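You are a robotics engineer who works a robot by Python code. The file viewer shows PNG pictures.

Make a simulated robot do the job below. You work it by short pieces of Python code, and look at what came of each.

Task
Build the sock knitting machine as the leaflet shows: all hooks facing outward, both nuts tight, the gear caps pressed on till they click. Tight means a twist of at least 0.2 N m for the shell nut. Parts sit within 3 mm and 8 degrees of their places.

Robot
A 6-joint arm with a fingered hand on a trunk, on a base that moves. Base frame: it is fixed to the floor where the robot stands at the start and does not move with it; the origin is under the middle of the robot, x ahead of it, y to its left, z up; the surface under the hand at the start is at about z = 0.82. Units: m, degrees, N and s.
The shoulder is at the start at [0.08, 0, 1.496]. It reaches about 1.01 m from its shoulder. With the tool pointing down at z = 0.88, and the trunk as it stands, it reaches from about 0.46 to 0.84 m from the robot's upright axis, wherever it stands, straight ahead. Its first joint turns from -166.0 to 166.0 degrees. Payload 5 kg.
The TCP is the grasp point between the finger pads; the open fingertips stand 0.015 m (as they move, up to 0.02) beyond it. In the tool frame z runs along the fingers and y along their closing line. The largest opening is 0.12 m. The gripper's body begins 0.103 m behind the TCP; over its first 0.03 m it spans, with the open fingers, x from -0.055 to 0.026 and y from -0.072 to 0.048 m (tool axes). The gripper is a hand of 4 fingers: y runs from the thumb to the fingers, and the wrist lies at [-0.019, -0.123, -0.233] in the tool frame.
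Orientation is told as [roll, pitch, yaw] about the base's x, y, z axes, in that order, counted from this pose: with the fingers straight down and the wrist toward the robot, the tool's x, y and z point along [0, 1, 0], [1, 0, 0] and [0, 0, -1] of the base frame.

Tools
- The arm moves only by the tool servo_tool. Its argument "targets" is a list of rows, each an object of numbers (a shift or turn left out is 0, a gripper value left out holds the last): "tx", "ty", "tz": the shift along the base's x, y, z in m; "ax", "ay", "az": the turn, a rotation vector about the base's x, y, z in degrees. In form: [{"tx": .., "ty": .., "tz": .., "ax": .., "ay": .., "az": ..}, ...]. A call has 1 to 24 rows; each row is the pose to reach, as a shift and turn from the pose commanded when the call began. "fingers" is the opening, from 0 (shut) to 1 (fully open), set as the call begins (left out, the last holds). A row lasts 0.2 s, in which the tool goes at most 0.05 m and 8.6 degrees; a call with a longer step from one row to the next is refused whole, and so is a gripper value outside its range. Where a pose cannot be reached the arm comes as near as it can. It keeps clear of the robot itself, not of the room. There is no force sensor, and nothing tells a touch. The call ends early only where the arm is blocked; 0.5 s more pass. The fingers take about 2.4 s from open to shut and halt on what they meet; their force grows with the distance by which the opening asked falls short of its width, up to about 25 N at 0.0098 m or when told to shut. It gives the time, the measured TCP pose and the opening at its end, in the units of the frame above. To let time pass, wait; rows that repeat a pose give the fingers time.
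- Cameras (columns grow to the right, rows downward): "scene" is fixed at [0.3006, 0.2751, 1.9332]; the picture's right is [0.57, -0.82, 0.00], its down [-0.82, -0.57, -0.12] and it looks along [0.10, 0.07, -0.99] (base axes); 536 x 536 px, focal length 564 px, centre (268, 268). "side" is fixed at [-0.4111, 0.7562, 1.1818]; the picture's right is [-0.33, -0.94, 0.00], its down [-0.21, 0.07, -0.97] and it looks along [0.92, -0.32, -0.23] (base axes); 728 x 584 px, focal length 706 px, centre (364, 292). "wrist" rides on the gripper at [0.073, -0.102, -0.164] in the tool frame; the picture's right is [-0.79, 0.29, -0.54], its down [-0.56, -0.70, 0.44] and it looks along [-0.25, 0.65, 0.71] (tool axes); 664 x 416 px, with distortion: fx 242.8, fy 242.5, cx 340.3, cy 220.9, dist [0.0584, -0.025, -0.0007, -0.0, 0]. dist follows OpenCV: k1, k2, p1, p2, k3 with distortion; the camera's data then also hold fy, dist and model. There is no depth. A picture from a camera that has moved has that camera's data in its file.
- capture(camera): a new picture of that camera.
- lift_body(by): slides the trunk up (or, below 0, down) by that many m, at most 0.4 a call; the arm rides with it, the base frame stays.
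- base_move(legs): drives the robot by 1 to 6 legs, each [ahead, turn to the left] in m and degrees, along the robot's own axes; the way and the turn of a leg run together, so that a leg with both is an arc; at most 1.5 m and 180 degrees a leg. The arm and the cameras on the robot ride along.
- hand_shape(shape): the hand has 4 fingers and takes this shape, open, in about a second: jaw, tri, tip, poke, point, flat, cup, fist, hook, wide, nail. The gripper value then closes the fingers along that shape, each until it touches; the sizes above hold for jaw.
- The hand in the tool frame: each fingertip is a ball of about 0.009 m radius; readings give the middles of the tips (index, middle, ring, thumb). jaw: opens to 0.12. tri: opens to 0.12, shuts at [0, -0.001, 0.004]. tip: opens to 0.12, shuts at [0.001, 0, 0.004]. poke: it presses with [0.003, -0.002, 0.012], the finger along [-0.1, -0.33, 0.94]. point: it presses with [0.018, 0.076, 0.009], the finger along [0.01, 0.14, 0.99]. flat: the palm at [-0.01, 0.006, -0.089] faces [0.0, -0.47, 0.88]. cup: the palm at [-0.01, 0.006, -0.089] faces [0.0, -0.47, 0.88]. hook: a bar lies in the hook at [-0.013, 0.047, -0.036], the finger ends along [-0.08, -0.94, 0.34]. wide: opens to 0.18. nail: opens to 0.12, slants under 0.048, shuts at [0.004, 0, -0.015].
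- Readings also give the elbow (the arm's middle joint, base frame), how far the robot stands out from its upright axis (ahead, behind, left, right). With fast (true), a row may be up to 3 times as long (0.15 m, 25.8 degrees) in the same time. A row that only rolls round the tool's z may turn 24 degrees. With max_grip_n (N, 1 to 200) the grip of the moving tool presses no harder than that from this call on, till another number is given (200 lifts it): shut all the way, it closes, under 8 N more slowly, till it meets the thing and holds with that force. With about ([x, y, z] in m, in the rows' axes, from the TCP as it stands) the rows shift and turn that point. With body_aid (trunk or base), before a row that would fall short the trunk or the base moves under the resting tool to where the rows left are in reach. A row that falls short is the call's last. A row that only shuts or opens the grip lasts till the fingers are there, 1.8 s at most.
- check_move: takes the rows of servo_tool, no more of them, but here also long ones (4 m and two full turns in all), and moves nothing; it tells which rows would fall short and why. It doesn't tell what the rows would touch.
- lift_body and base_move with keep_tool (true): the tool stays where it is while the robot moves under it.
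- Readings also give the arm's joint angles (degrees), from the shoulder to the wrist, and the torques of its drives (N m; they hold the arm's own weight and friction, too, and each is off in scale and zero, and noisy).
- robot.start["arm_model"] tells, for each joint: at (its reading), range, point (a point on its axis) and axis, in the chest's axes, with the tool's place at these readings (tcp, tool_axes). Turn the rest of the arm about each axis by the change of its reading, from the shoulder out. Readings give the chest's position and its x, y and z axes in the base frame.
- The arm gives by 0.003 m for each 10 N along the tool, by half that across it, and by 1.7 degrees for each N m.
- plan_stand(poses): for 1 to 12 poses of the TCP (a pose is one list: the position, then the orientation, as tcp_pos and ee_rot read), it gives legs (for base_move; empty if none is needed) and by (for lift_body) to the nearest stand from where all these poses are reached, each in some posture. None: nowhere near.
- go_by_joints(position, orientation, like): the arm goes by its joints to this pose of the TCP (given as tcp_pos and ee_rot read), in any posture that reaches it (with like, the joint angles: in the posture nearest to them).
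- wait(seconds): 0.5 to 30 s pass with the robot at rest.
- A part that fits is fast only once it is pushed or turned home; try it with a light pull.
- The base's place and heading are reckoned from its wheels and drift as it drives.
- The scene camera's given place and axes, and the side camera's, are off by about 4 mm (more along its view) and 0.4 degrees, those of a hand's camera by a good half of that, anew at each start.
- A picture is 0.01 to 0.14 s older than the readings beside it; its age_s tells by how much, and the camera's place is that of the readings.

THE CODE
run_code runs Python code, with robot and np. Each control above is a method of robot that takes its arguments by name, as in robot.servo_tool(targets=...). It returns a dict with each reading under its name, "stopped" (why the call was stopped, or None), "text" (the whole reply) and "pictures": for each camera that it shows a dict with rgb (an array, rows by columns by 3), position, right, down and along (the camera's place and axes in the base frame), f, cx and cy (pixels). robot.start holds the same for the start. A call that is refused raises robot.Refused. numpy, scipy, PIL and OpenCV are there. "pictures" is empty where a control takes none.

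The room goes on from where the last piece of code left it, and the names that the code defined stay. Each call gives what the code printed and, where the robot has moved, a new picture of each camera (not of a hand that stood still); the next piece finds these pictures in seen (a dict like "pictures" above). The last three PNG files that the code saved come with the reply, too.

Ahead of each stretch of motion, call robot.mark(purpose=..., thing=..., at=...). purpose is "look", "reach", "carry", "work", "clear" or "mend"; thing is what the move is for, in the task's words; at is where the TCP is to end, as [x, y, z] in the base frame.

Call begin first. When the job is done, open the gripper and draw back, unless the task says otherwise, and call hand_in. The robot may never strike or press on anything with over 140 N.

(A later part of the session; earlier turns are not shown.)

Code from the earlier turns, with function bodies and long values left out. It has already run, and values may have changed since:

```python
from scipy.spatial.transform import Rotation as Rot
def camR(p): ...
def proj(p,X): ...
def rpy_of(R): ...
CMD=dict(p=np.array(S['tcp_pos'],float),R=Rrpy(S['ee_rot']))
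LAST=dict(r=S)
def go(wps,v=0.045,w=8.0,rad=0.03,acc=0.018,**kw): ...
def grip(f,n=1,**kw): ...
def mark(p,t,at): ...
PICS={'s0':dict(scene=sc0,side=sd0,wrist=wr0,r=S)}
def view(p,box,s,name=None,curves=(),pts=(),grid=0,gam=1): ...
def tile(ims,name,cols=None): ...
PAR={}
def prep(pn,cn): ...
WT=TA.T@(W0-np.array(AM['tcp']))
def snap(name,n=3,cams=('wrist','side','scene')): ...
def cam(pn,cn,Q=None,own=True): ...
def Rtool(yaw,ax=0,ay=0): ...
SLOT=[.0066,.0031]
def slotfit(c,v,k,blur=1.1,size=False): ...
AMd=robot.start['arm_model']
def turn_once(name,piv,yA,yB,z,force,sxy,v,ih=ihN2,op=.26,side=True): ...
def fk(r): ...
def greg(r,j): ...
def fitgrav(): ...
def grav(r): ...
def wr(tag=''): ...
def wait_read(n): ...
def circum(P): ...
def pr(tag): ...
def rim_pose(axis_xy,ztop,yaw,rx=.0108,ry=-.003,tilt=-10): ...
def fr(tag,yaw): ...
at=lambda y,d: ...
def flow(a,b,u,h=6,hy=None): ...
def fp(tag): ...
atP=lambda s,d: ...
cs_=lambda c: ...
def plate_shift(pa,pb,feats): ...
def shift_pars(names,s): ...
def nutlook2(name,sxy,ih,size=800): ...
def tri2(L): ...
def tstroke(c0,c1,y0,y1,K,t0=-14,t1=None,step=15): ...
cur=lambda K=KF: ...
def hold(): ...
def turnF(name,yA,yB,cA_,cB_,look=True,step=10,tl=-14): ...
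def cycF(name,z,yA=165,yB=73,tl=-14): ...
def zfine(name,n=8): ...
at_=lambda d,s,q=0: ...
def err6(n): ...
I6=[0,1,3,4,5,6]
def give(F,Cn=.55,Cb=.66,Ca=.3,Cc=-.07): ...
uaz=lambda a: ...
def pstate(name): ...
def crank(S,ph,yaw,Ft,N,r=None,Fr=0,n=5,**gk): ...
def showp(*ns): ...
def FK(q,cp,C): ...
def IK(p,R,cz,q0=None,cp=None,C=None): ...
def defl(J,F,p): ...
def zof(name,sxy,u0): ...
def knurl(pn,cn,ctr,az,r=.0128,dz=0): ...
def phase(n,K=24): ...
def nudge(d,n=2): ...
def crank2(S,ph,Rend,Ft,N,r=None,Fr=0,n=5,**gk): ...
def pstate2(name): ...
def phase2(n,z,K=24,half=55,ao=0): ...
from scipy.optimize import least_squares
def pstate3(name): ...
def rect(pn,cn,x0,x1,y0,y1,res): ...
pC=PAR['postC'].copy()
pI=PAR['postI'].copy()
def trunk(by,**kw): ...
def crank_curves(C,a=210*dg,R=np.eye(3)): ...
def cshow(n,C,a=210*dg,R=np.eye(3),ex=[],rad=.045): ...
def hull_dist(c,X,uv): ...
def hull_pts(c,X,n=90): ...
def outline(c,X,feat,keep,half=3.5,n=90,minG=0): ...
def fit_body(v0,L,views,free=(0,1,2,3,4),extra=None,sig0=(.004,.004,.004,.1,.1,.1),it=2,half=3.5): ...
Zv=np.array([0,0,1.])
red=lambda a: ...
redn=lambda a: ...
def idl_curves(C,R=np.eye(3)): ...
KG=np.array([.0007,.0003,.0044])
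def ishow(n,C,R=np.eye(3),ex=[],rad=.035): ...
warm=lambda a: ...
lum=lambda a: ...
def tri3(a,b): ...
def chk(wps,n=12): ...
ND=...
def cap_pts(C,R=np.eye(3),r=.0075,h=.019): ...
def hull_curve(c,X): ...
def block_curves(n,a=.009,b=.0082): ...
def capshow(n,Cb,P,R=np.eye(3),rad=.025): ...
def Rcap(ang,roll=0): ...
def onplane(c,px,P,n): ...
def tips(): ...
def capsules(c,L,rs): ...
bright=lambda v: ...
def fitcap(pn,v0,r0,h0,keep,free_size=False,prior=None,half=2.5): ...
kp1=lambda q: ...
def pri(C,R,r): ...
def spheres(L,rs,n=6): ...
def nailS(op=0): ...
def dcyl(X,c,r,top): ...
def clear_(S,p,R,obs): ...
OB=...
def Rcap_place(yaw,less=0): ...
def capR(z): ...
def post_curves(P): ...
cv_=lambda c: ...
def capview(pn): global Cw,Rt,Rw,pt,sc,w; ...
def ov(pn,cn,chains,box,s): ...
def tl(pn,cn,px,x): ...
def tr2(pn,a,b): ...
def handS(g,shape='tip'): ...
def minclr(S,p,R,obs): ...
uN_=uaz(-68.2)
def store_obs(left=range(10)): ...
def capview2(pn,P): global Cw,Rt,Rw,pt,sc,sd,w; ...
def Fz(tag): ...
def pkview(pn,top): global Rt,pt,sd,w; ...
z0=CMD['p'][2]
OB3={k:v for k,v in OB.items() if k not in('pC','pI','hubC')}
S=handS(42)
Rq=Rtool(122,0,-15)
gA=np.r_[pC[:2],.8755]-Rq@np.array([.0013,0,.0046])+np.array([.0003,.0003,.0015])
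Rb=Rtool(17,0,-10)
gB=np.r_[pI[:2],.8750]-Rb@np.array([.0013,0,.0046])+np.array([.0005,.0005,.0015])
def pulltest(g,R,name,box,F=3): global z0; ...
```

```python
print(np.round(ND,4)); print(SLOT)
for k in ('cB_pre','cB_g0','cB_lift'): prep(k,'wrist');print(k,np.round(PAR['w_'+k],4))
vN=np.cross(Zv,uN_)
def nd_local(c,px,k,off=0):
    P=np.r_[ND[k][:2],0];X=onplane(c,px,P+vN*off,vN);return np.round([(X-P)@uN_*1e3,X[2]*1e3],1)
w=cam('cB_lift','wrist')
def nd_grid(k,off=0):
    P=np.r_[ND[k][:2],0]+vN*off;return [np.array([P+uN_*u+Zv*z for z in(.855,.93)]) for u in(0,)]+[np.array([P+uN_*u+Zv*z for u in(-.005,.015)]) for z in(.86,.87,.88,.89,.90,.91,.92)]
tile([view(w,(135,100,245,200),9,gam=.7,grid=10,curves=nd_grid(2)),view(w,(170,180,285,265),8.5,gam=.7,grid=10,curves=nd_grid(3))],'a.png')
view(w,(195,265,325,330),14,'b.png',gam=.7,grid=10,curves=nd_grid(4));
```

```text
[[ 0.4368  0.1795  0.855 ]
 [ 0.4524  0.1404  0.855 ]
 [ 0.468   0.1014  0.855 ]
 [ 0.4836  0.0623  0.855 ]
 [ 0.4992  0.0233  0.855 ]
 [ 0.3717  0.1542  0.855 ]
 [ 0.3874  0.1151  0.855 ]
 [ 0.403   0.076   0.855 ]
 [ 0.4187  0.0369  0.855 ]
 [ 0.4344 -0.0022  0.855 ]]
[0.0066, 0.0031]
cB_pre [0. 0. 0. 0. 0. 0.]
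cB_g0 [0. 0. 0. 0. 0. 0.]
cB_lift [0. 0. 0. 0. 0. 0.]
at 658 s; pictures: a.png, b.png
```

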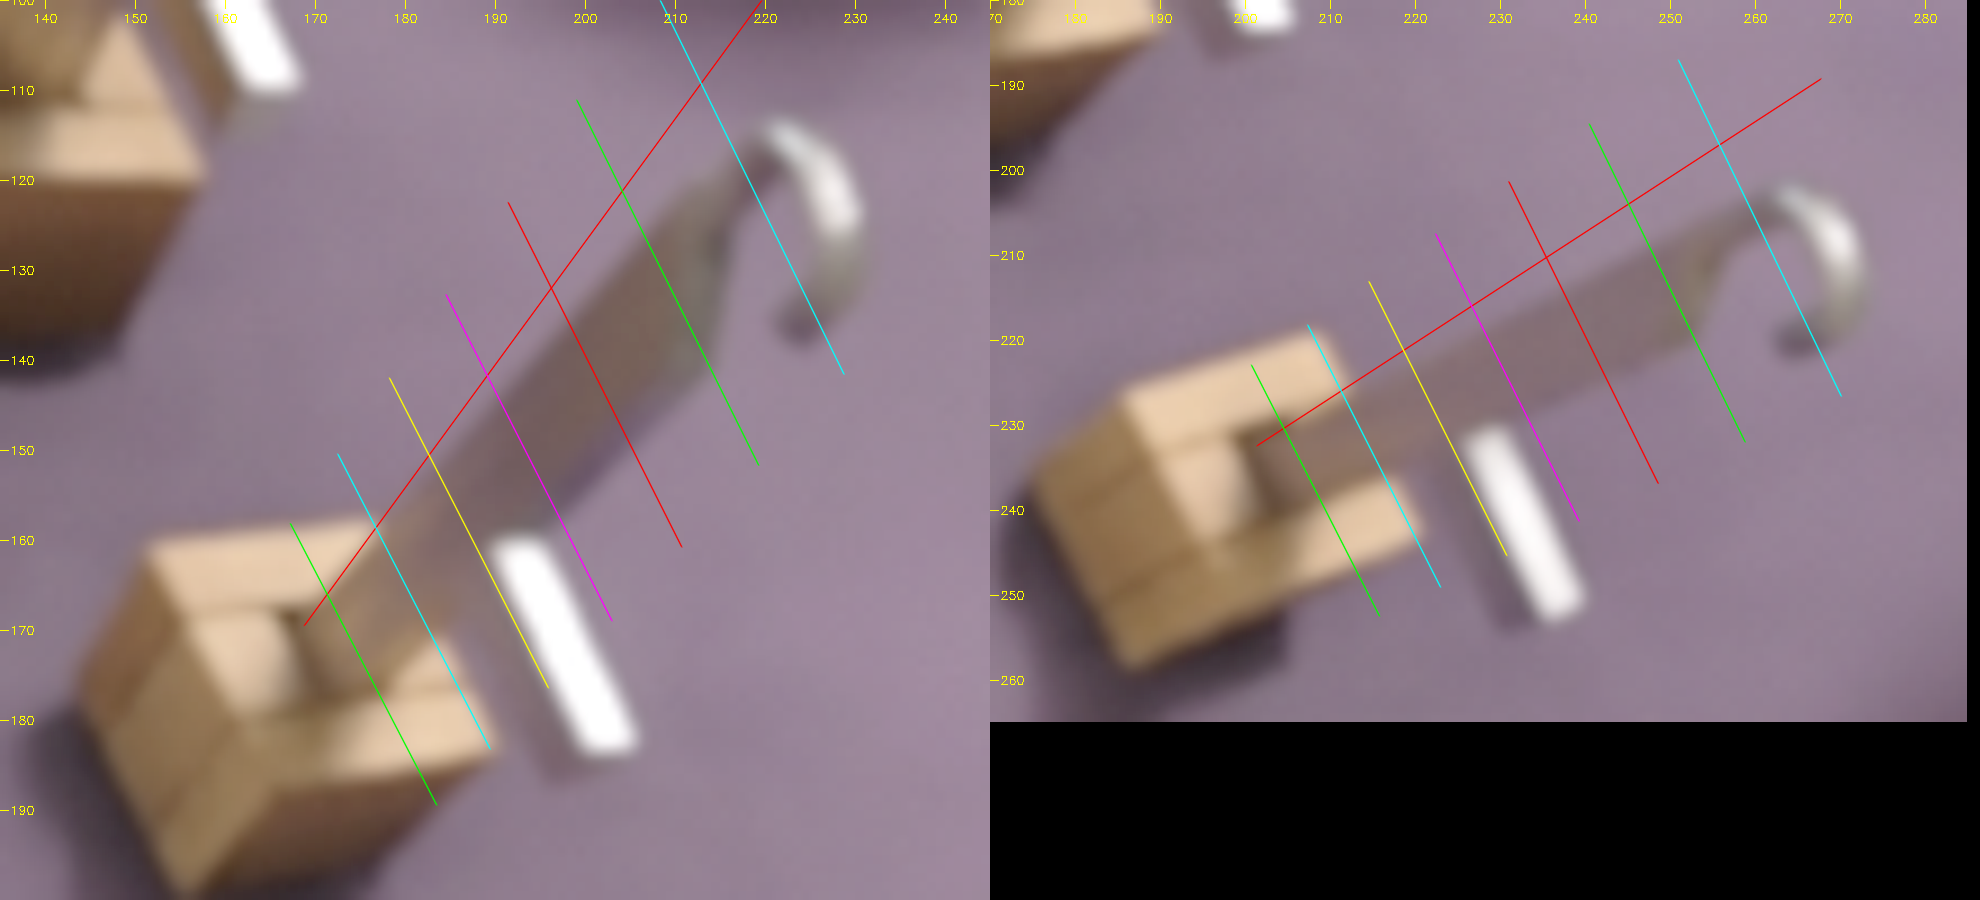

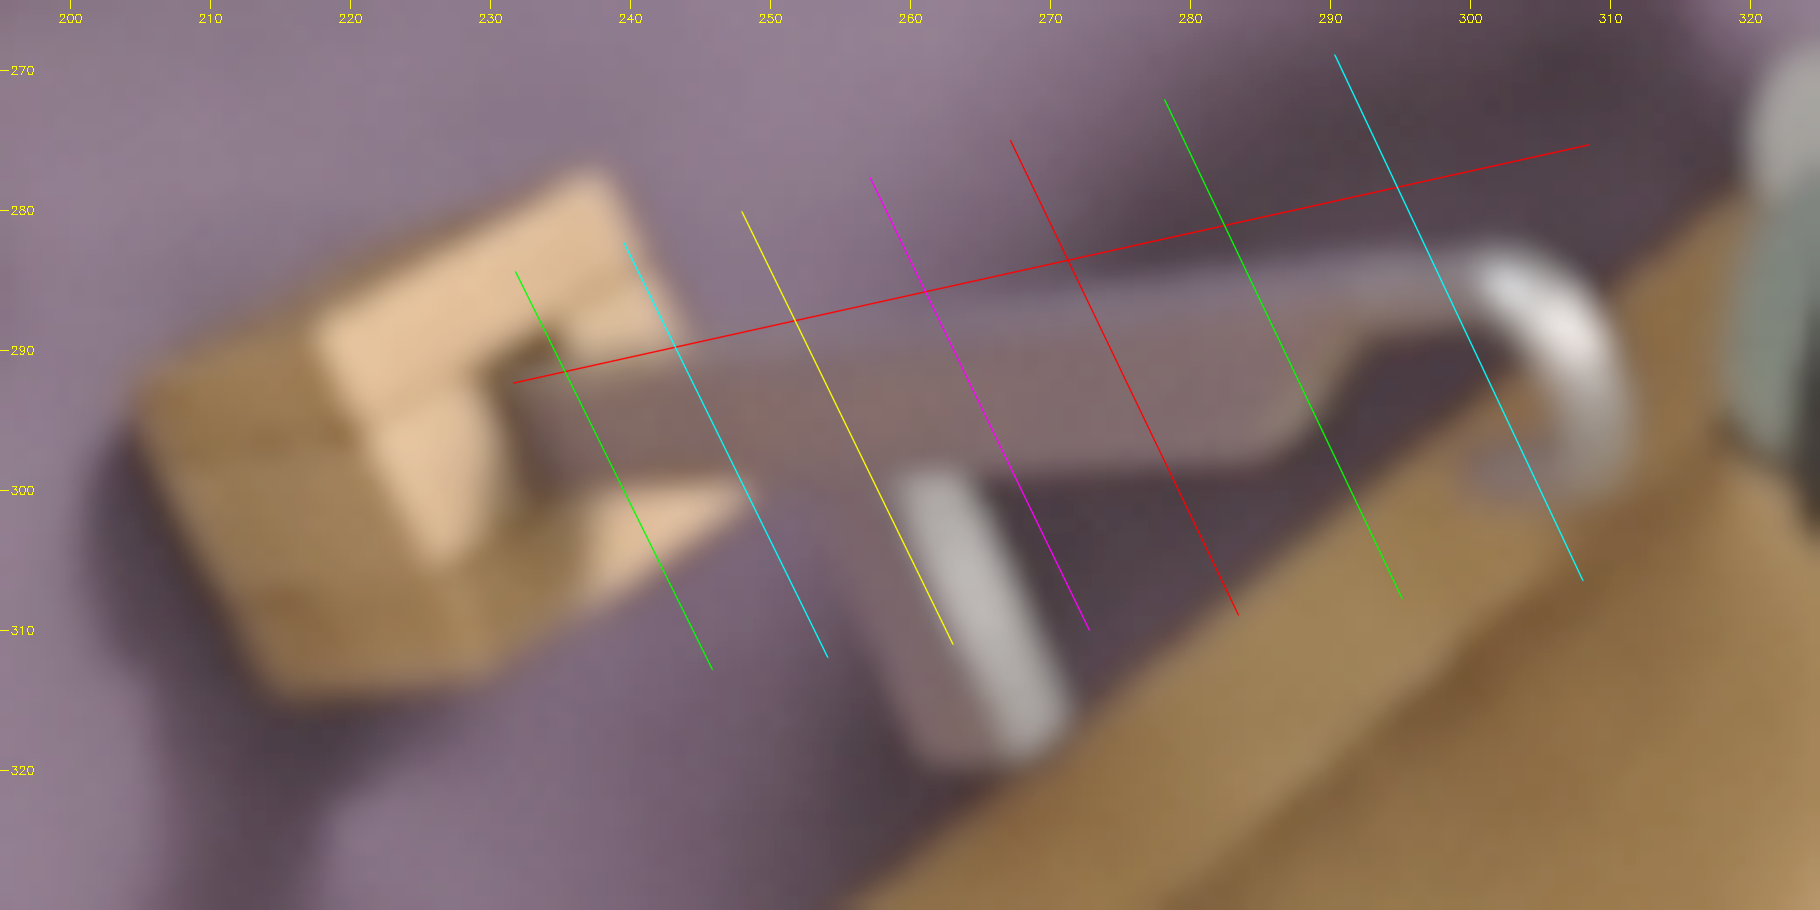

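```python
NS=dict(hw=.003,ht=.00125,zb=.003,zbut0=.0435,zbut1=.0495,ubut=.015,zs=.075,zt=.081,ustem=-.0019,rw=.0012,zh=.0875,rh=.0036)
def needle_curves(base,R,s=NS,foot=True):
    """local: x hook, y thickness, z up; origin at mat level"""
    o=[]
    for v in(-s['ht'],s['ht']):
        o.append(np.array([(-s['hw'],v,s['zt']),(-s['hw'],v,s['zb']),(s['hw'],v,s['zb']),(s['hw'],v,s['zbut0']),(s['ubut'],v,s['zbut0']),(s['ubut'],v,s['zbut1']),(s['hw'],v,s['zbut1']),(s['hw'],v,s['zs']),(s['ustem']+s['rw'],v,s['zt'])]))
    t=np.linspace(np.pi,-.25*np.pi,14);o.append(np.vstack([[s['ustem'],0,s['zt']],np.c_[s['ustem']+s['rh']*(1+np.cos(t)),0*t,s['zh']+s['rh']*np.sin(t)]]))
    return [c@R.T+base for c in o]
RN0=np.c_[uN_,vN,Zv]
def lean(a,b=0): return RN0@Rot.from_rotvec([-b,a,0],degrees=True).as_matrix()
def nbase(k,R): return ND[k]-R[:,2]*.022+uN_*.0005
sd=cam('cB2_o6','side')
cv=sum([needle_curves(nbase(k,lean(3)),lean(3))[1:] for k in (0,5,4,9)],[])
tile([view(sd,(528,288,598,388),11,gam=.7,grid=10,curves=cv),view(sd,(590,288,660,388),11,gam=.7,grid=10,curves=cv)],'a.png')
tile([view(sd,(528,288,598,388),11,gam=.7,grid=10),view(sd,(590,288,660,388),11,gam=.7,grid=10)],'c.png')
cv=sum([needle_curves(nbase(k,lean(3)),lean(3)) for k in (1,2,3,4)],[])+sum([block_curves(ND[k],.0085,.00725) for k in(1,2,3,4)],[])
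tile([view(cam(k,'wrist'),(105,10,365,335),3.5,gam=.7,grid=20,curves=cv) for k in('cB_lift','cB_g0')],'b.png')
```

```text
at 658 s; pictures: a.png, c.png, b.png
```

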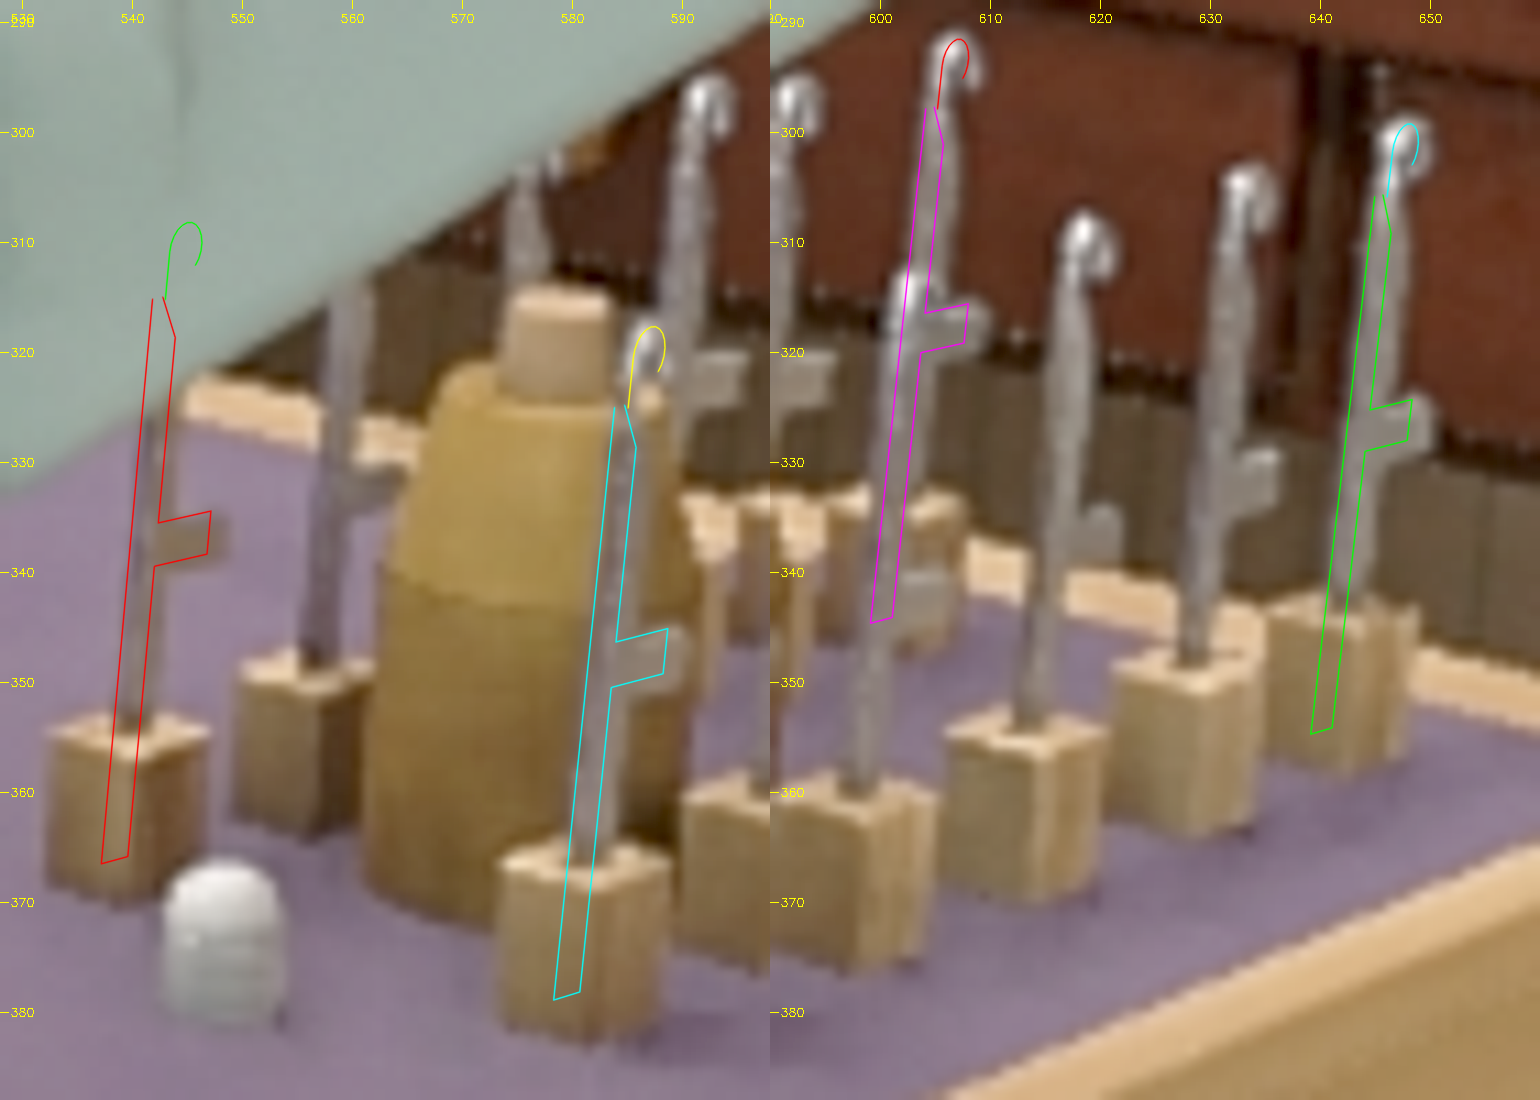

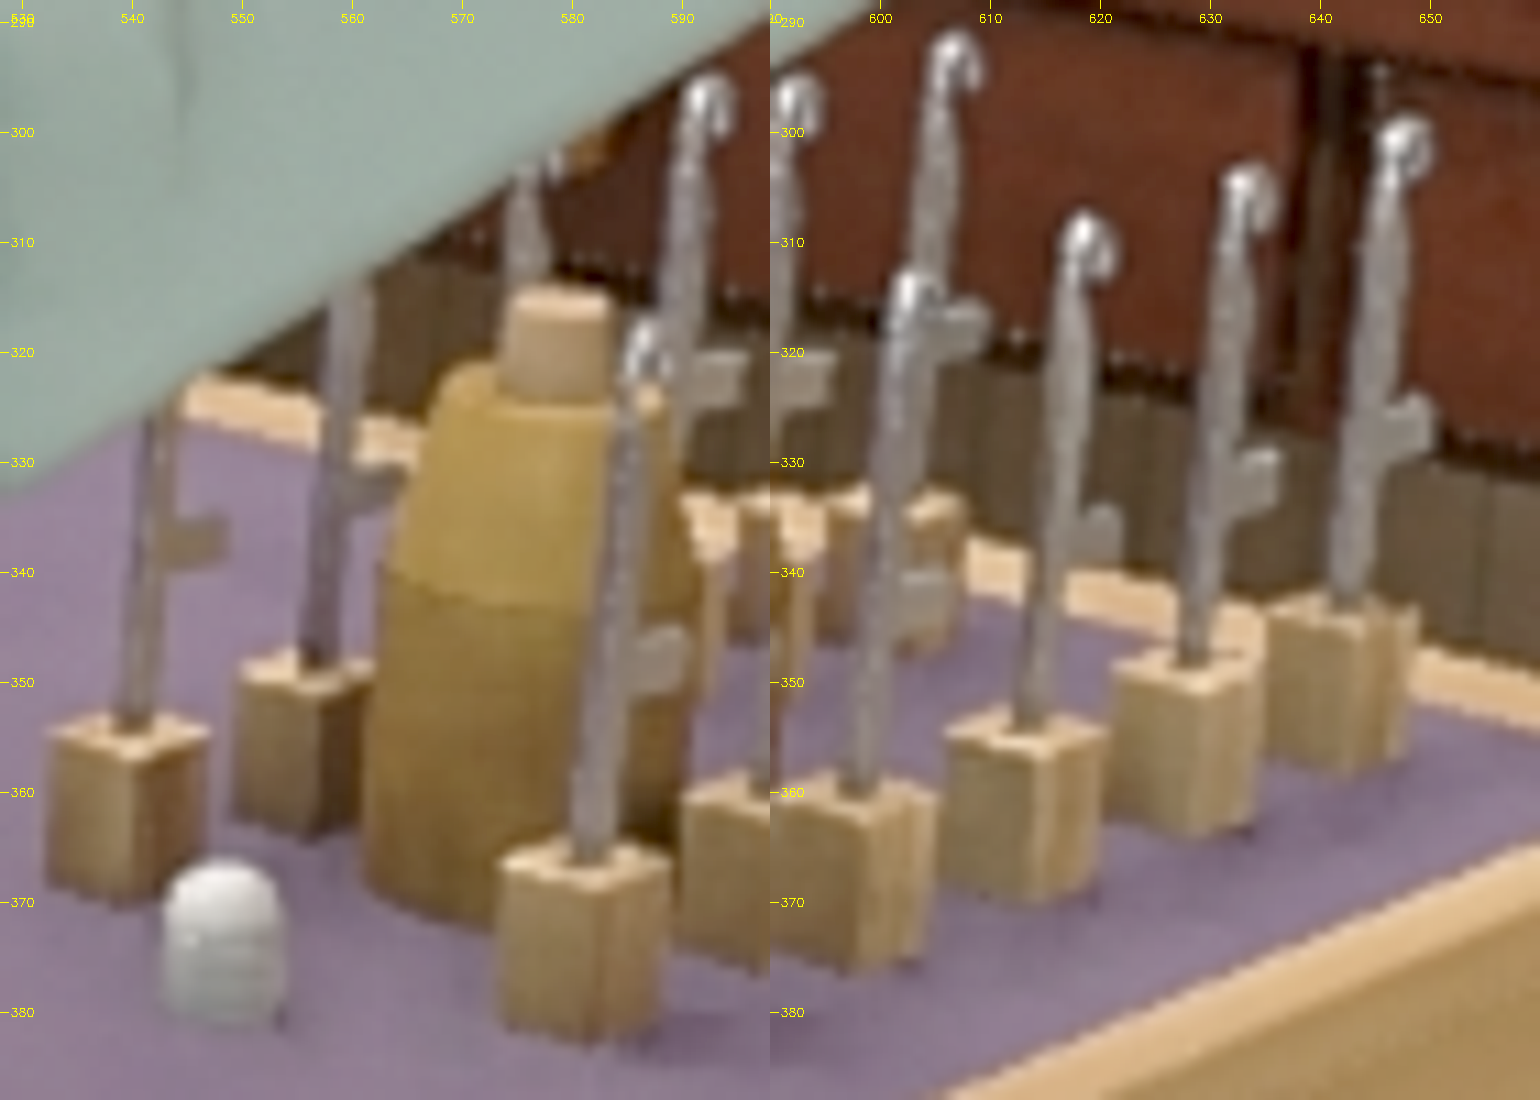

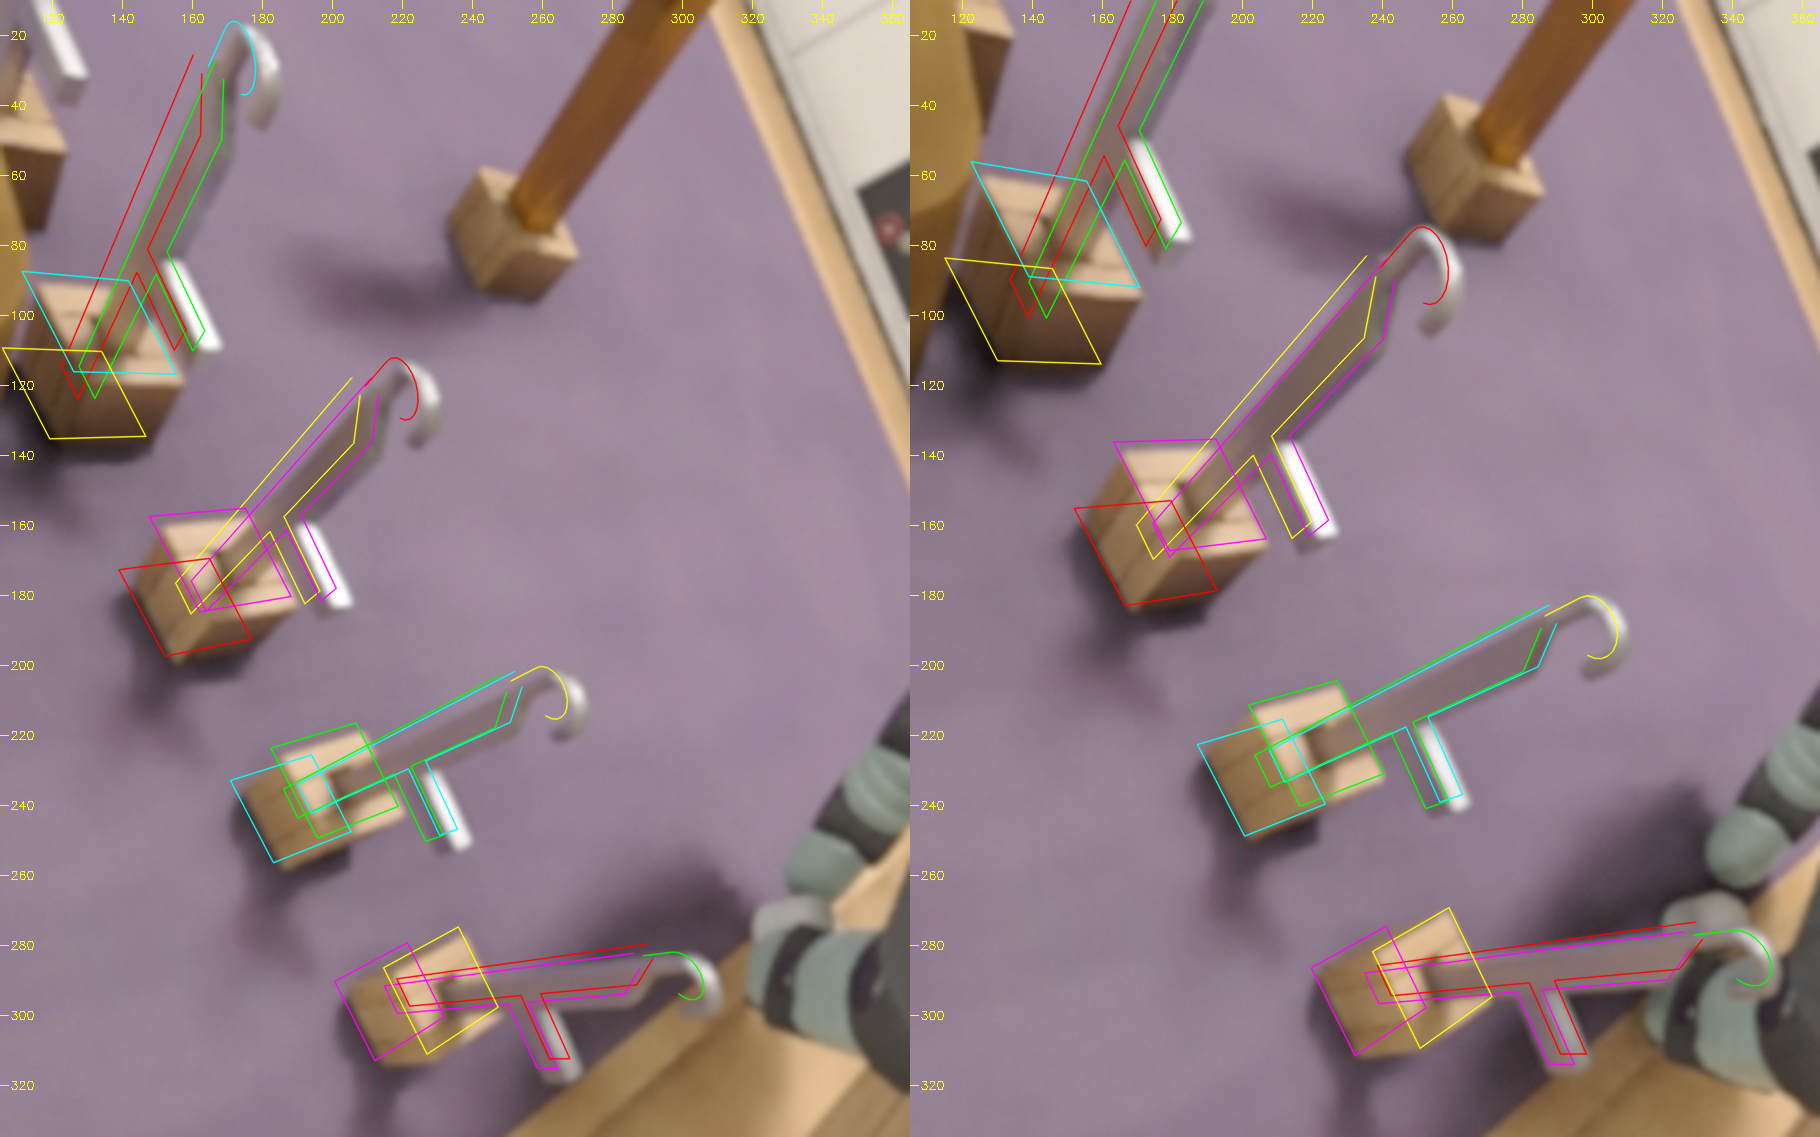

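```python
KP={2:dict(blk=[(151.5,160),(176.5,157.5),(190.5,183),(163.5,188)],butt=[(189.7,160),(195.3,159.5),(206,183),(200.3,184)],bo=(196,187.7),tip=(223.7,136),tap=(211.5,142.5),rim=(229.5,129)),
    3:dict(blk=[(185.5,226),(209,218.7),(221.5,243),(197,251)],butt=[(225.5,231.5),(230.3,229.8),(240,251),(235,253.5)],bo=(230,255),tip=(264.5,220),tap=(251,220.3),rim=(271.3,213)),
    4:dict(blk=[(217.3,288.3),(237.7,276.8),(249,300.5),(229,313)],butt=[(259,299.5),(263.7,298.3),(271.7,316.5),(267.3,320)],bo=(261.3,320),tip=(302,298.7),tap=(286.5,298),rim=(309.3,294))}
w0=cam('cB_lift','wrist')
def mvcam(c,d):
    q=dict(c);R=camR(c);M=Rot.from_rotvec(d[3:]).as_matrix();q['position']=c['position']+d[:3];q['right'],q['down'],q['along']=R@M.T;return q
def resN(x,show=False):
    c=mvcam(w0,x[:6]);a_,b_,hw,ht,z0_,z1_,ub,zs,ut,ztip=x[6:16];r=[x[:3]/.0015,x[3:6]/.003,[(hw-.003)/.0003,(z1_-.0492)/.0007]]
    for i,(k,d) in enumerate(KP.items()):
        la,lb,du,dv=x[16+4*i:20+4*i];R=lean(la,lb);B=ND[k]-R[:,2]*.022+uN_*du+vN*dv;L=lambda *p:np.array(p)@R.T+B
        blk=ND[k]+np.array([[-a_,-b_],[-a_,b_],[a_,b_],[a_,-b_]])@np.array([uN_,vN])
        e=[proj(c,blk)-d['blk'],proj(c,L((hw,-ht,z1_),(hw,ht,z1_),(ub,ht,z1_),(ub,-ht,z1_)))-d['butt'],proj(c,L((ub,-ht,z0_),(ut,0,ztip),(hw,-ht,zs)))-[d['bo'],d['tip'],d['tap']]]
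        if show: print(k,np.round(np.vstack(e),1).tolist(),np.round([la,lb,du*1e3,dv*1e3],2))
        r+=[np.vstack(e).ravel()/.5,[(la-3)/1.5,lb/1.5,(du-.0005)/.0004,dv/.0004]]
    return np.concatenate([np.ravel(q) for q in r])
x0=np.r_[np.zeros(6),.0085,.00725,.003,.00125,.0435,.0495,.015,.075,.005,.085,[3,0,.0005,0]*3]
s=least_squares(resN,x0,x_scale=np.r_[[.001]*16,[1,1,.001,.001]*3]);resN(s.x,True);print(np.round(s.x[:16]*1e3,2));print(np.round(np.sqrt(np.diag(np.linalg.inv(s.jac.T@s.jac)))[:16]*1e3,2))
```

```text
2 [[-1.0, 0.1], [0.8, 0.1], [-0.2, -0.2], [1.2, -0.8], [0.1, 0.7], [0.0, 0.6], [-0.1, -0.1], [0.3, -0.1], [-0.2, -0.3], [0.4, 0.6], [-0.6, -1.1]] [4.01 0.82 0.29 0.13]
3 [[-0.6, 0.0], [-0.4, 0.1], [-0.8, -0.4], [1.1, 0.7], [0.1, 0.1], [0.0, 0.1], [-0.0, 0.0], [0.5, -0.4], [-0.2, -0.2], [0.1, -0.8], [-0.4, 1.1]] [ 3.67  1.1   0.45 -0.07]
4 [[-0.4, 0.3], [0.1, 0.2], [0.1, -0.6], [0.2, 0.3], [-0.2, 0.2], [-0.8, -1.5], [0.0, 0.5], [0.5, 0.2], [0.2, -0.0], [-0.3, 0.1], [0.4, 0.2]] [ 3.95  0.71  0.75 -0.02]
[-0.97  1.33 -0.31  0.57  0.13  1.27  8.51  7.14  2.99  1.45 43.34 49.7  16.09 74.81  4.5  83.67]
[0.49 0.49 0.43 2.62 2.78 1.85 0.09 0.08 0.23 0.08 0.58 0.53 0.23 0.81 0.34 0.84]
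at 658 s; pictures: none, as the robot has not moved
```

```python
NS.update(ht=.0014,zbut0=.0433,zbut1=.0496,ubut=.016,zs=.0748,zh=.0875,rh=.0042,ustem=-.0018,zb=0)
tile([view(cam('cA_o2','wrist'),(150,295,330,416),7,gam=.6,grid=10),view(cam('cA_o2','wrist'),(160,388,200,416),18,gam=.45,grid=10)],'a.png')
print([ (k,np.round(PICS[k]['r']['tcp_pos'],2).tolist()) for k in PICS if 'leaf' in k.lower() or 'lf' in k.lower()])
print(list(PICS.keys())[:60]); print(PAR['cyl2'])
```

```text
[]
['s0', 'cyl_hover', 'cyl_pre', 'cyl_grip', 'cyl_lift', 'cyl_over', 'cyl_down', 'cyl_done', 'cyl_done2', 'shA_hov0', 'shA_hov', 'shA_pre', 'shA_lift', 'shA_pre2', 'shA_grip2', 'shA_lift2', 'shA_lift3', 'shA_pre3', 'shA_lift4', 'shA_out', 'shA_free', 'shA_pre4', 'shA_grip4', 'shA_lift5', 'shA_over', 'shA_over2', 'shA_over3', 'shA_in', 'shA_down', 'shA_done', 'shB_pre', 'shB_grip', 'shB_lift', 'shB_over', 'shB_pre2', 'shB_grip2', 'shB_over2', 'shB_low', 'shB_in', 'shB_down', 'shB_rel', 'nB_hov', 'nB_pre', 'nB_grip', 'nB_over', 'nB_on', 'nB_on2', 'nB_s1', 'nB_s2', 'nB_pull', 'nB_s3', 'nB_s4', 'nB_r1', 'nB_r2a', 'nB_r2b', 'nB_r2c', 'nB_s5', 'nB_s6', 'nB_s7', 'nB_s14']
[ 0.3627  0.6016  0.9053  0.0003 -0.0001  0.5257]
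at 658 s; pictures: none, as the robot has not moved
```

```python
tile([view(cam('cA_o2','wrist'),(150,295,330,416),6.5,gam=.6,grid=10),view(cam('cA_o2','wrist'),(160,388,200,416),18,gam=.45,grid=10)],'a.png')
w=cam('cB2_g1','wrist');view(w,(0,0,220,260),5,'b.png',gam=1)
w=cam('cB2_hov','wrist');view(w,(0,0,240,340),4,'c.png',gam=1)
for pn,idx in (('cA_o2',(3,4,5)),('pk1',(3,4,5)),('plA0',(3,4,5))):
    prep(pn,'wrist');print(pn,[np.round(slotfit(cam(pn,'wrist'),PAR['cyl2'],k,1.0,True)[1],2).tolist() for k in idx])
```

```text
cA_o2 [[-0.38, 0.71, 6.59, 3.07], [0.12, 0.61, 6.57, 3.52], [0.44, 0.29, 6.53, 3.75]]
pk1 [[-0.4, -0.22, 6.71, 3.58], [-0.16, -0.16, 6.85, 3.78], [-0.28, -0.07, 6.81, 3.68]]
plA0 [[-0.11, 0.54, 6.63, 3.64], [0.28, 0.32, 6.76, 3.8], [0.32, 0.13, 6.8, 3.93]]
at 658 s; pictures: b.png, c.png
```

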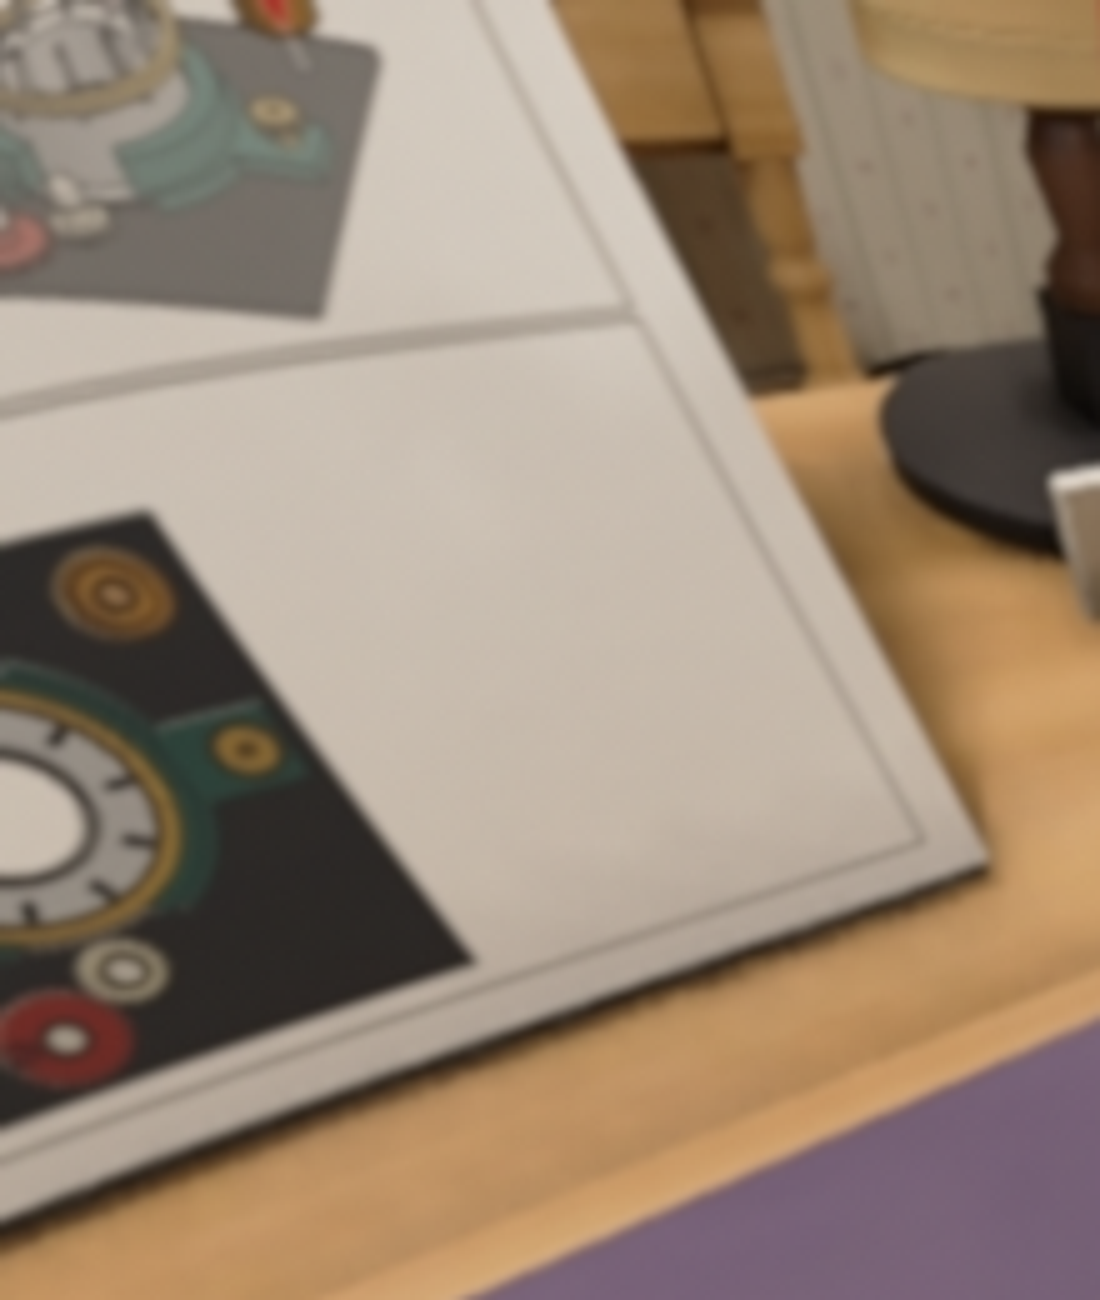

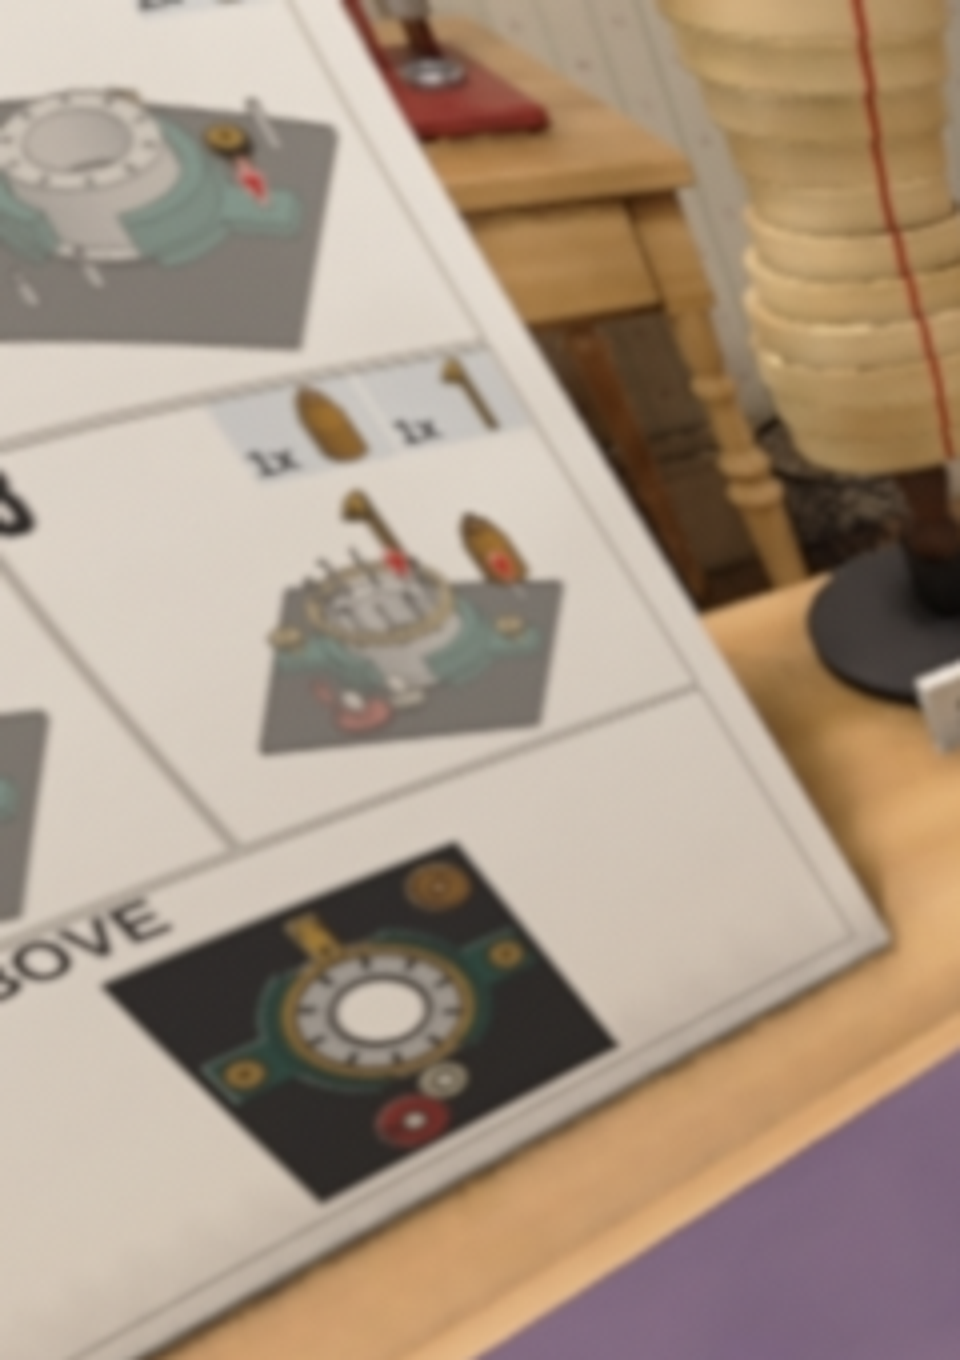

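```python
print(AMd['range'])
JR=np.array(AMd['range'],float)
def q_guess(p,R,cz):
    sh=np.array([-.004,.211,cz]);wv=p+R@WT-sh;hd=np.degrees(np.arctan2(wv[1],wv[0]));q1=17.5-hd
    return hd,q1
def reach(p,R,cz):
    """best IK solution of the usual elbow-down posture: (margin to limits, q, wrist distance)"""
    hd,q1=q_guess(p,R,cz);d=np.linalg.norm(p+R@WT-[-.004,.211,cz]);best=None
    if d>.76: return -99,None,d
    yaw=rpy_of(R)[2] if False else np.degrees(np.arctan2(R[1,1],R[0,1]));rel=(yaw-hd+180)%360-180
    for q5 in (0,):
        q,J,e,P=IK(p,R,cz,[q1,15,0,85,np.clip(rel*.3,-30,30),-80,np.clip(-rel,-170,170)])
        if e>1e-4: return -99,q,d
        q[6]=(q[6]+180)%360-180
        m=min((q-JR[:,0])[I6].min(),(JR[:,1]-q)[I6].min());best=(m,q,d)
    return best
Cc=np.array([.3627,.6016,.9053]);TH=[30.1+36*k for k in range(10)];slot=lambda k:Cc+uaz(TH[k])*PAR['cyldim'][0]
for cz in(1.50,1.555):
  for nm,dy,tls in(('normal',90,(0,-15,15)),('flip',-90,(0,-15,15))):
    for tl_ in tls:
        row=[]
        for k in range(10):
            R=Rtool(TH[k]+dy,0,tl_);o=[reach(np.r_[slot(k)[:2],z]-R@KG,R,cz) for z in(.935,.995)]
            row.append('%d:%4d/%.2f'%(TH[k],min(x[0] for x in o),max(x[2] for x in o)))
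        print(cz,nm,tl_,' '.join(row))
  for nm,yw in(('pickN',21.8),('pickF',201.8)):
    for tl_ in(0,-15,15,25):
        R=Rtool(yw,0,tl_);row=[]
        for k in range(10):
            o=[reach(np.r_[ND[k][:2],z]-R@KG,R,cz) for z in(.905,.96)];row.append('%d:%4d/%.2f'%(k,min(x[0] for x in o),max(x[2] for x in o)))
        print(cz,nm,tl_,' '.join(row))
```

```text
[[-164.0, 164.0], [-66.0, 124.0], [0.0, 0.0], [2.0, 147.0], [-164.0, 164.0], [-115.0, 115.0], [-172.0, 172.0]]
1.5 normal 0 30:  13/0.67 66:   2/0.72 102:  -6/0.75 138: -16/0.74 174: -20/0.69 210: -11/0.62 246:   7/0.55 282:  26/0.51 318:  32/0.53 354:  25/0.59
1.5 normal -15 30:  21/0.61 66:   6/0.68 102:  -6/0.72 138: -16/0.74 174: -22/0.72 210: -17/0.67 246:   0/0.60 282:  19/0.55 318:  34/0.53 354:  33/0.56
1.5 normal 15 30:   9/0.73 66: -99/0.78 102: -99/0.79 138: -14/0.75 174: -17/0.68 210:  -3/0.59 246:  19/0.51 282:  29/0.50 318:  31/0.55 354:  19/0.64
1.5 flip 0 30:  -2/0.69 66:  11/0.63 102:  25/0.56 138:  33/0.53 174:  25/0.54 210:   7/0.59 246:  -8/0.65 282: -17/0.71 318: -16/0.74 354: -11/0.73
1.5 flip -15 30:  -4/0.74 66:   4/0.68 102:  18/0.60 138:  32/0.53 174:  31/0.51 210:  17/0.54 246:  -2/0.61 282: -15/0.69 318: -16/0.74 354: -99/0.76
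1.5 flip 15 30:   4/0.65 66:  21/0.58 102:  35/0.54 138:  34/0.54 174:  19/0.58 210:   1/0.65 246: -11/0.71 282: -16/0.74 318: -15/0.74 354:  -9/0.71
1.5 pickN 0 0:  29/0.50 1:  29/0.52 2:  28/0.54 3:  27/0.56 4:  27/0.59 5:  22/0.46 6:  25/0.48 7:  23/0.51 8:  22/0.53 9:  22/0.56
1.5 pickN -15 0:  25/0.48 1:  28/0.49 2:  32/0.51 3:  36/0.53 4:  37/0.55 5:  17/0.44 6:  21/0.46 7:  25/0.48 8:  29/0.50 9:  33/0.52
1.5 pickN 15 0:  23/0.54 1:  22/0.56 2:  21/0.58 3:  20/0.61 4:  21/0.64 5:  18/0.50 6:  16/0.53 7:  15/0.55 8:  15/0.58 9:  15/0.61
1.5 pickN 25 0:  20/0.57 1:  18/0.59 2:  17/0.62 3:  17/0.65 4:  18/0.68 5:  14/0.54 6:  12/0.56 7:  11/0.59 8:  11/0.62 9:  11/0.65
1.5 pickF 0 0: -24/0.65 1: -21/0.67 2: -18/0.68 3: -14/0.70 4: -10/0.72 5: -28/0.60 6: -25/0.61 7: -22/0.63 8: -19/0.65 9: -15/0.67
1.5 pickF -15 0: -26/0.68 1: -23/0.69 2: -20/0.71 3: -16/0.73 4: -10/0.75 5: -31/0.62 6: -29/0.64 7: -26/0.66 8: -22/0.68 9: -18/0.70
1.5 pickF 15 0: -20/0.65 1: -17/0.66 2: -14/0.67 3: -11/0.68 4:  -7/0.70 5: -23/0.59 6: -20/0.60 7: -17/0.62 8: -14/0.63 9: -10/0.65
1.5 pickF 25 0: -18/0.65 1: -15/0.66 2: -11/0.67 3:  -8/0.68 4:  -4/0.69 5: -21/0.60 6: -17/0.61 7: -14/0.62 8: -10/0.63 9:  -6/0.64
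1.555 normal 0 30:  20/0.69 66:  10/0.75 102: -99/0.78 138: -99/0.76 174: -12/0.72 210:  -4/0.65 246:  14/0.59 282:  34/0.55 318:  41/0.57 354:  32/0.63
1.555 normal -15 30:  28/0.65 66:  12/0.71 102:   1/0.75 138: -99/0.76 174: -12/0.74 210:  -9/0.70 246:   5/0.63 282:  26/0.58 318:  43/0.56 354:  42/0.59
1.555 normal 15 30: -99/0.75 66: -99/0.80 102: -99/0.81 138: -99/0.78 174:  -9/0.71 210:   2/0.62 246:  26/0.55 282:  36/0.54 318:  40/0.59 354:  26/0.67
1.555 flip 0 30:   4/0.72 66:  18/0.66 102:  33/0.60 138:  42/0.56 174:  33/0.57 210:  14/0.62 246:  -1/0.68 282:  -8/0.74 318: -99/0.76 354: -99/0.76
1.555 flip -15 30: -99/0.77 66:  11/0.71 102:  25/0.64 138:  40/0.57 174:  38/0.54 210:  24/0.57 246:   3/0.64 282:  -8/0.72 318: -99/0.77 354: -99/0.79
1.555 flip 15 30:  10/0.68 66:  28/0.62 102:  44/0.57 138:  43/0.57 174:  26/0.61 210:   7/0.68 246:  -3/0.73 282: -99/0.77 318: -99/0.77 354:   0/0.74
1.555 pickN 0 0:  37/0.54 1:  37/0.56 2:  36/0.58 3:  35/0.60 4:  35/0.63 5:  30/0.51 6:  33/0.53 7:  31/0.55 8:  30/0.57 9:  30/0.60
1.555 pickN -15 0:  33/0.52 1:  36/0.53 2:  39/0.55 3:  44/0.57 4:  45/0.59 5:  26/0.49 6:  29/0.50 7:  32/0.52 8:  37/0.54 9:  41/0.56
1.555 pickN 15 0:  31/0.58 1:  29/0.60 2:  28/0.62 3:  27/0.65 4:  28/0.67 5:  25/0.55 6:  23/0.57 7:  22/0.59 8:  21/0.62 9:  22/0.65
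1.555 pickN 25 0:  26/0.61 1:  25/0.63 2:  24/0.65 3:  24/0.68 4:  25/0.71 5:  20/0.58 6:  18/0.60 7:  17/0.63 8:  17/0.66 9:  18/0.68
1.555 pickF 0 0: -15/0.69 1: -13/0.70 2:  -9/0.71 3:  -6/0.73 4:  -1/0.75 5: -19/0.63 6: -17/0.65 7: -14/0.66 8: -11/0.68 9:  -7/0.70
1.555 pickF -15 0: -17/0.71 1: -14/0.72 2: -10/0.74 3: -99/0.76 4: -99/0.78 5: -22/0.66 6: -20/0.67 7: -17/0.69 8: -13/0.71 9:  -9/0.73
1.555 pickF 15 0: -12/0.68 1: -10/0.69 2:  -6/0.70 3:  -3/0.71 4:   0/0.73 5: -16/0.63 6: -13/0.64 7: -10/0.65 8:  -6/0.66 9:  -3/0.68
1.555 pickF 25 0: -10/0.69 1:  -7/0.69 2:  -4/0.70 3:   0/0.71 4:   3/0.73 5: -13/0.64 6: -10/0.64 7:  -7/0.65 8:  -3/0.66 9:   0/0.68
at 658 s; pictures: none, as the robot has not moved
```

```python
mark('clear','gear cap',CMD['p']+[0,0,.056])
grip(.16,1,max_grip_n=20,quiet=True)
trunk(.056)
ZP=.904
def nd_pose(k,la=3.9,lb=0.5):
    R=lean(la,lb);return ND[k]+uN_*.00075-R[:,2]*.022,R
def pick_pose(k,yaw,tl_,z=ZP,ax=0,du=0):
    B,Rn=nd_pose(k);G=B+Rn[:,2]*(z-.833)+Rn[:,0]*du;R=Rtool(yaw,ax,tl_);return G-R@KP_,R
KP_=np.array([.0017,0,.0047])
def cone_obs(): return dict(cone=((.4194,.129),.022,.878),cone2=((.4194,.129),.0155,.902),core=((.4194,.129),.0065,.914))
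def store_obs(left=range(10)):
    o={}
    for k in range(10):
        o['blk%d'%k]=(ND[k],.011,.855)
        if k in left: o['n%d'%k]=(ND[k][:2]+uN_[:2]*.004,.003,.922);o['hk%d'%k]=(ND[k][:2]+uN_[:2]*.008,.004,.926);o['bt%d'%k]=(ND[k][:2]+uN_[:2]*.016,.003,.883)
    o.update(cone_obs(),mast=((.5376,.2209),.007,.936),arm=((.5376-.028,.2209-.011),.009,.936));return o
left=set(range(10))
for k,yw,tl_ in ((0,21.8,0),(5,21.8,-8),(1,21.8,0),(6,21.8,0),(1,21.8,30),(6,21.8,30),(4,205,18),(3,205,18),(9,205,18),(2,21.8,35)):
    p,R=pick_pose(k,yw,tl_);print(k,yw,tl_,minclr(handS(34),p,R,store_obs(left-{k})),np.round(reach(p+[0,0,.026],R,1.557)[::2],2))
p,R=pick_pose(0,21.8,2);print(chk([(np.array([.38,.4,1.]),R),(p+[0,0,.05],R),(p,R)]))
```

```text
t 660.5 tcp [0.3214, 0.6746, 0.9424] [-9.9, 0.1, 16.6] err mm [ 0.2 -0.7 -0.9] deg [ 0.07  0.12 -0.4 ] w 0.0173 stop None
   q [-48.6, 16.1, 0.0, 80.0, -33.9, -78.5, 47.9] tq [-0.38, 18.04, 1.17, 10.64, -1.12, 0.49, 0.16] chest [-0.0795, 0.1861, 1.5575]
0 21.8 0 ('cone2', 14) [42.88  0.52]
5 21.8 -8 ('cone2', 16) [33.09  0.48]
1 21.8 0 ('cone2', -6) [42.39  0.54]
6 21.8 0 ('cone2', -6) [38.42  0.51]
1 21.8 30 ('cone2', -6) [27.25  0.64]
6 21.8 30 ('cone2', -6) [20.58  0.61]
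4 205 18 ('hk3', 5) [7.66 0.71]
3 205 18 ('hk2', 5) [3.47 0.69]
9 205 18 ('hk8', 5) [3.77 0.66]
2 21.8 35 ('n3', -1) [25.46  0.68]
ok
at 660 s; pictures: scene, wrist, side
```

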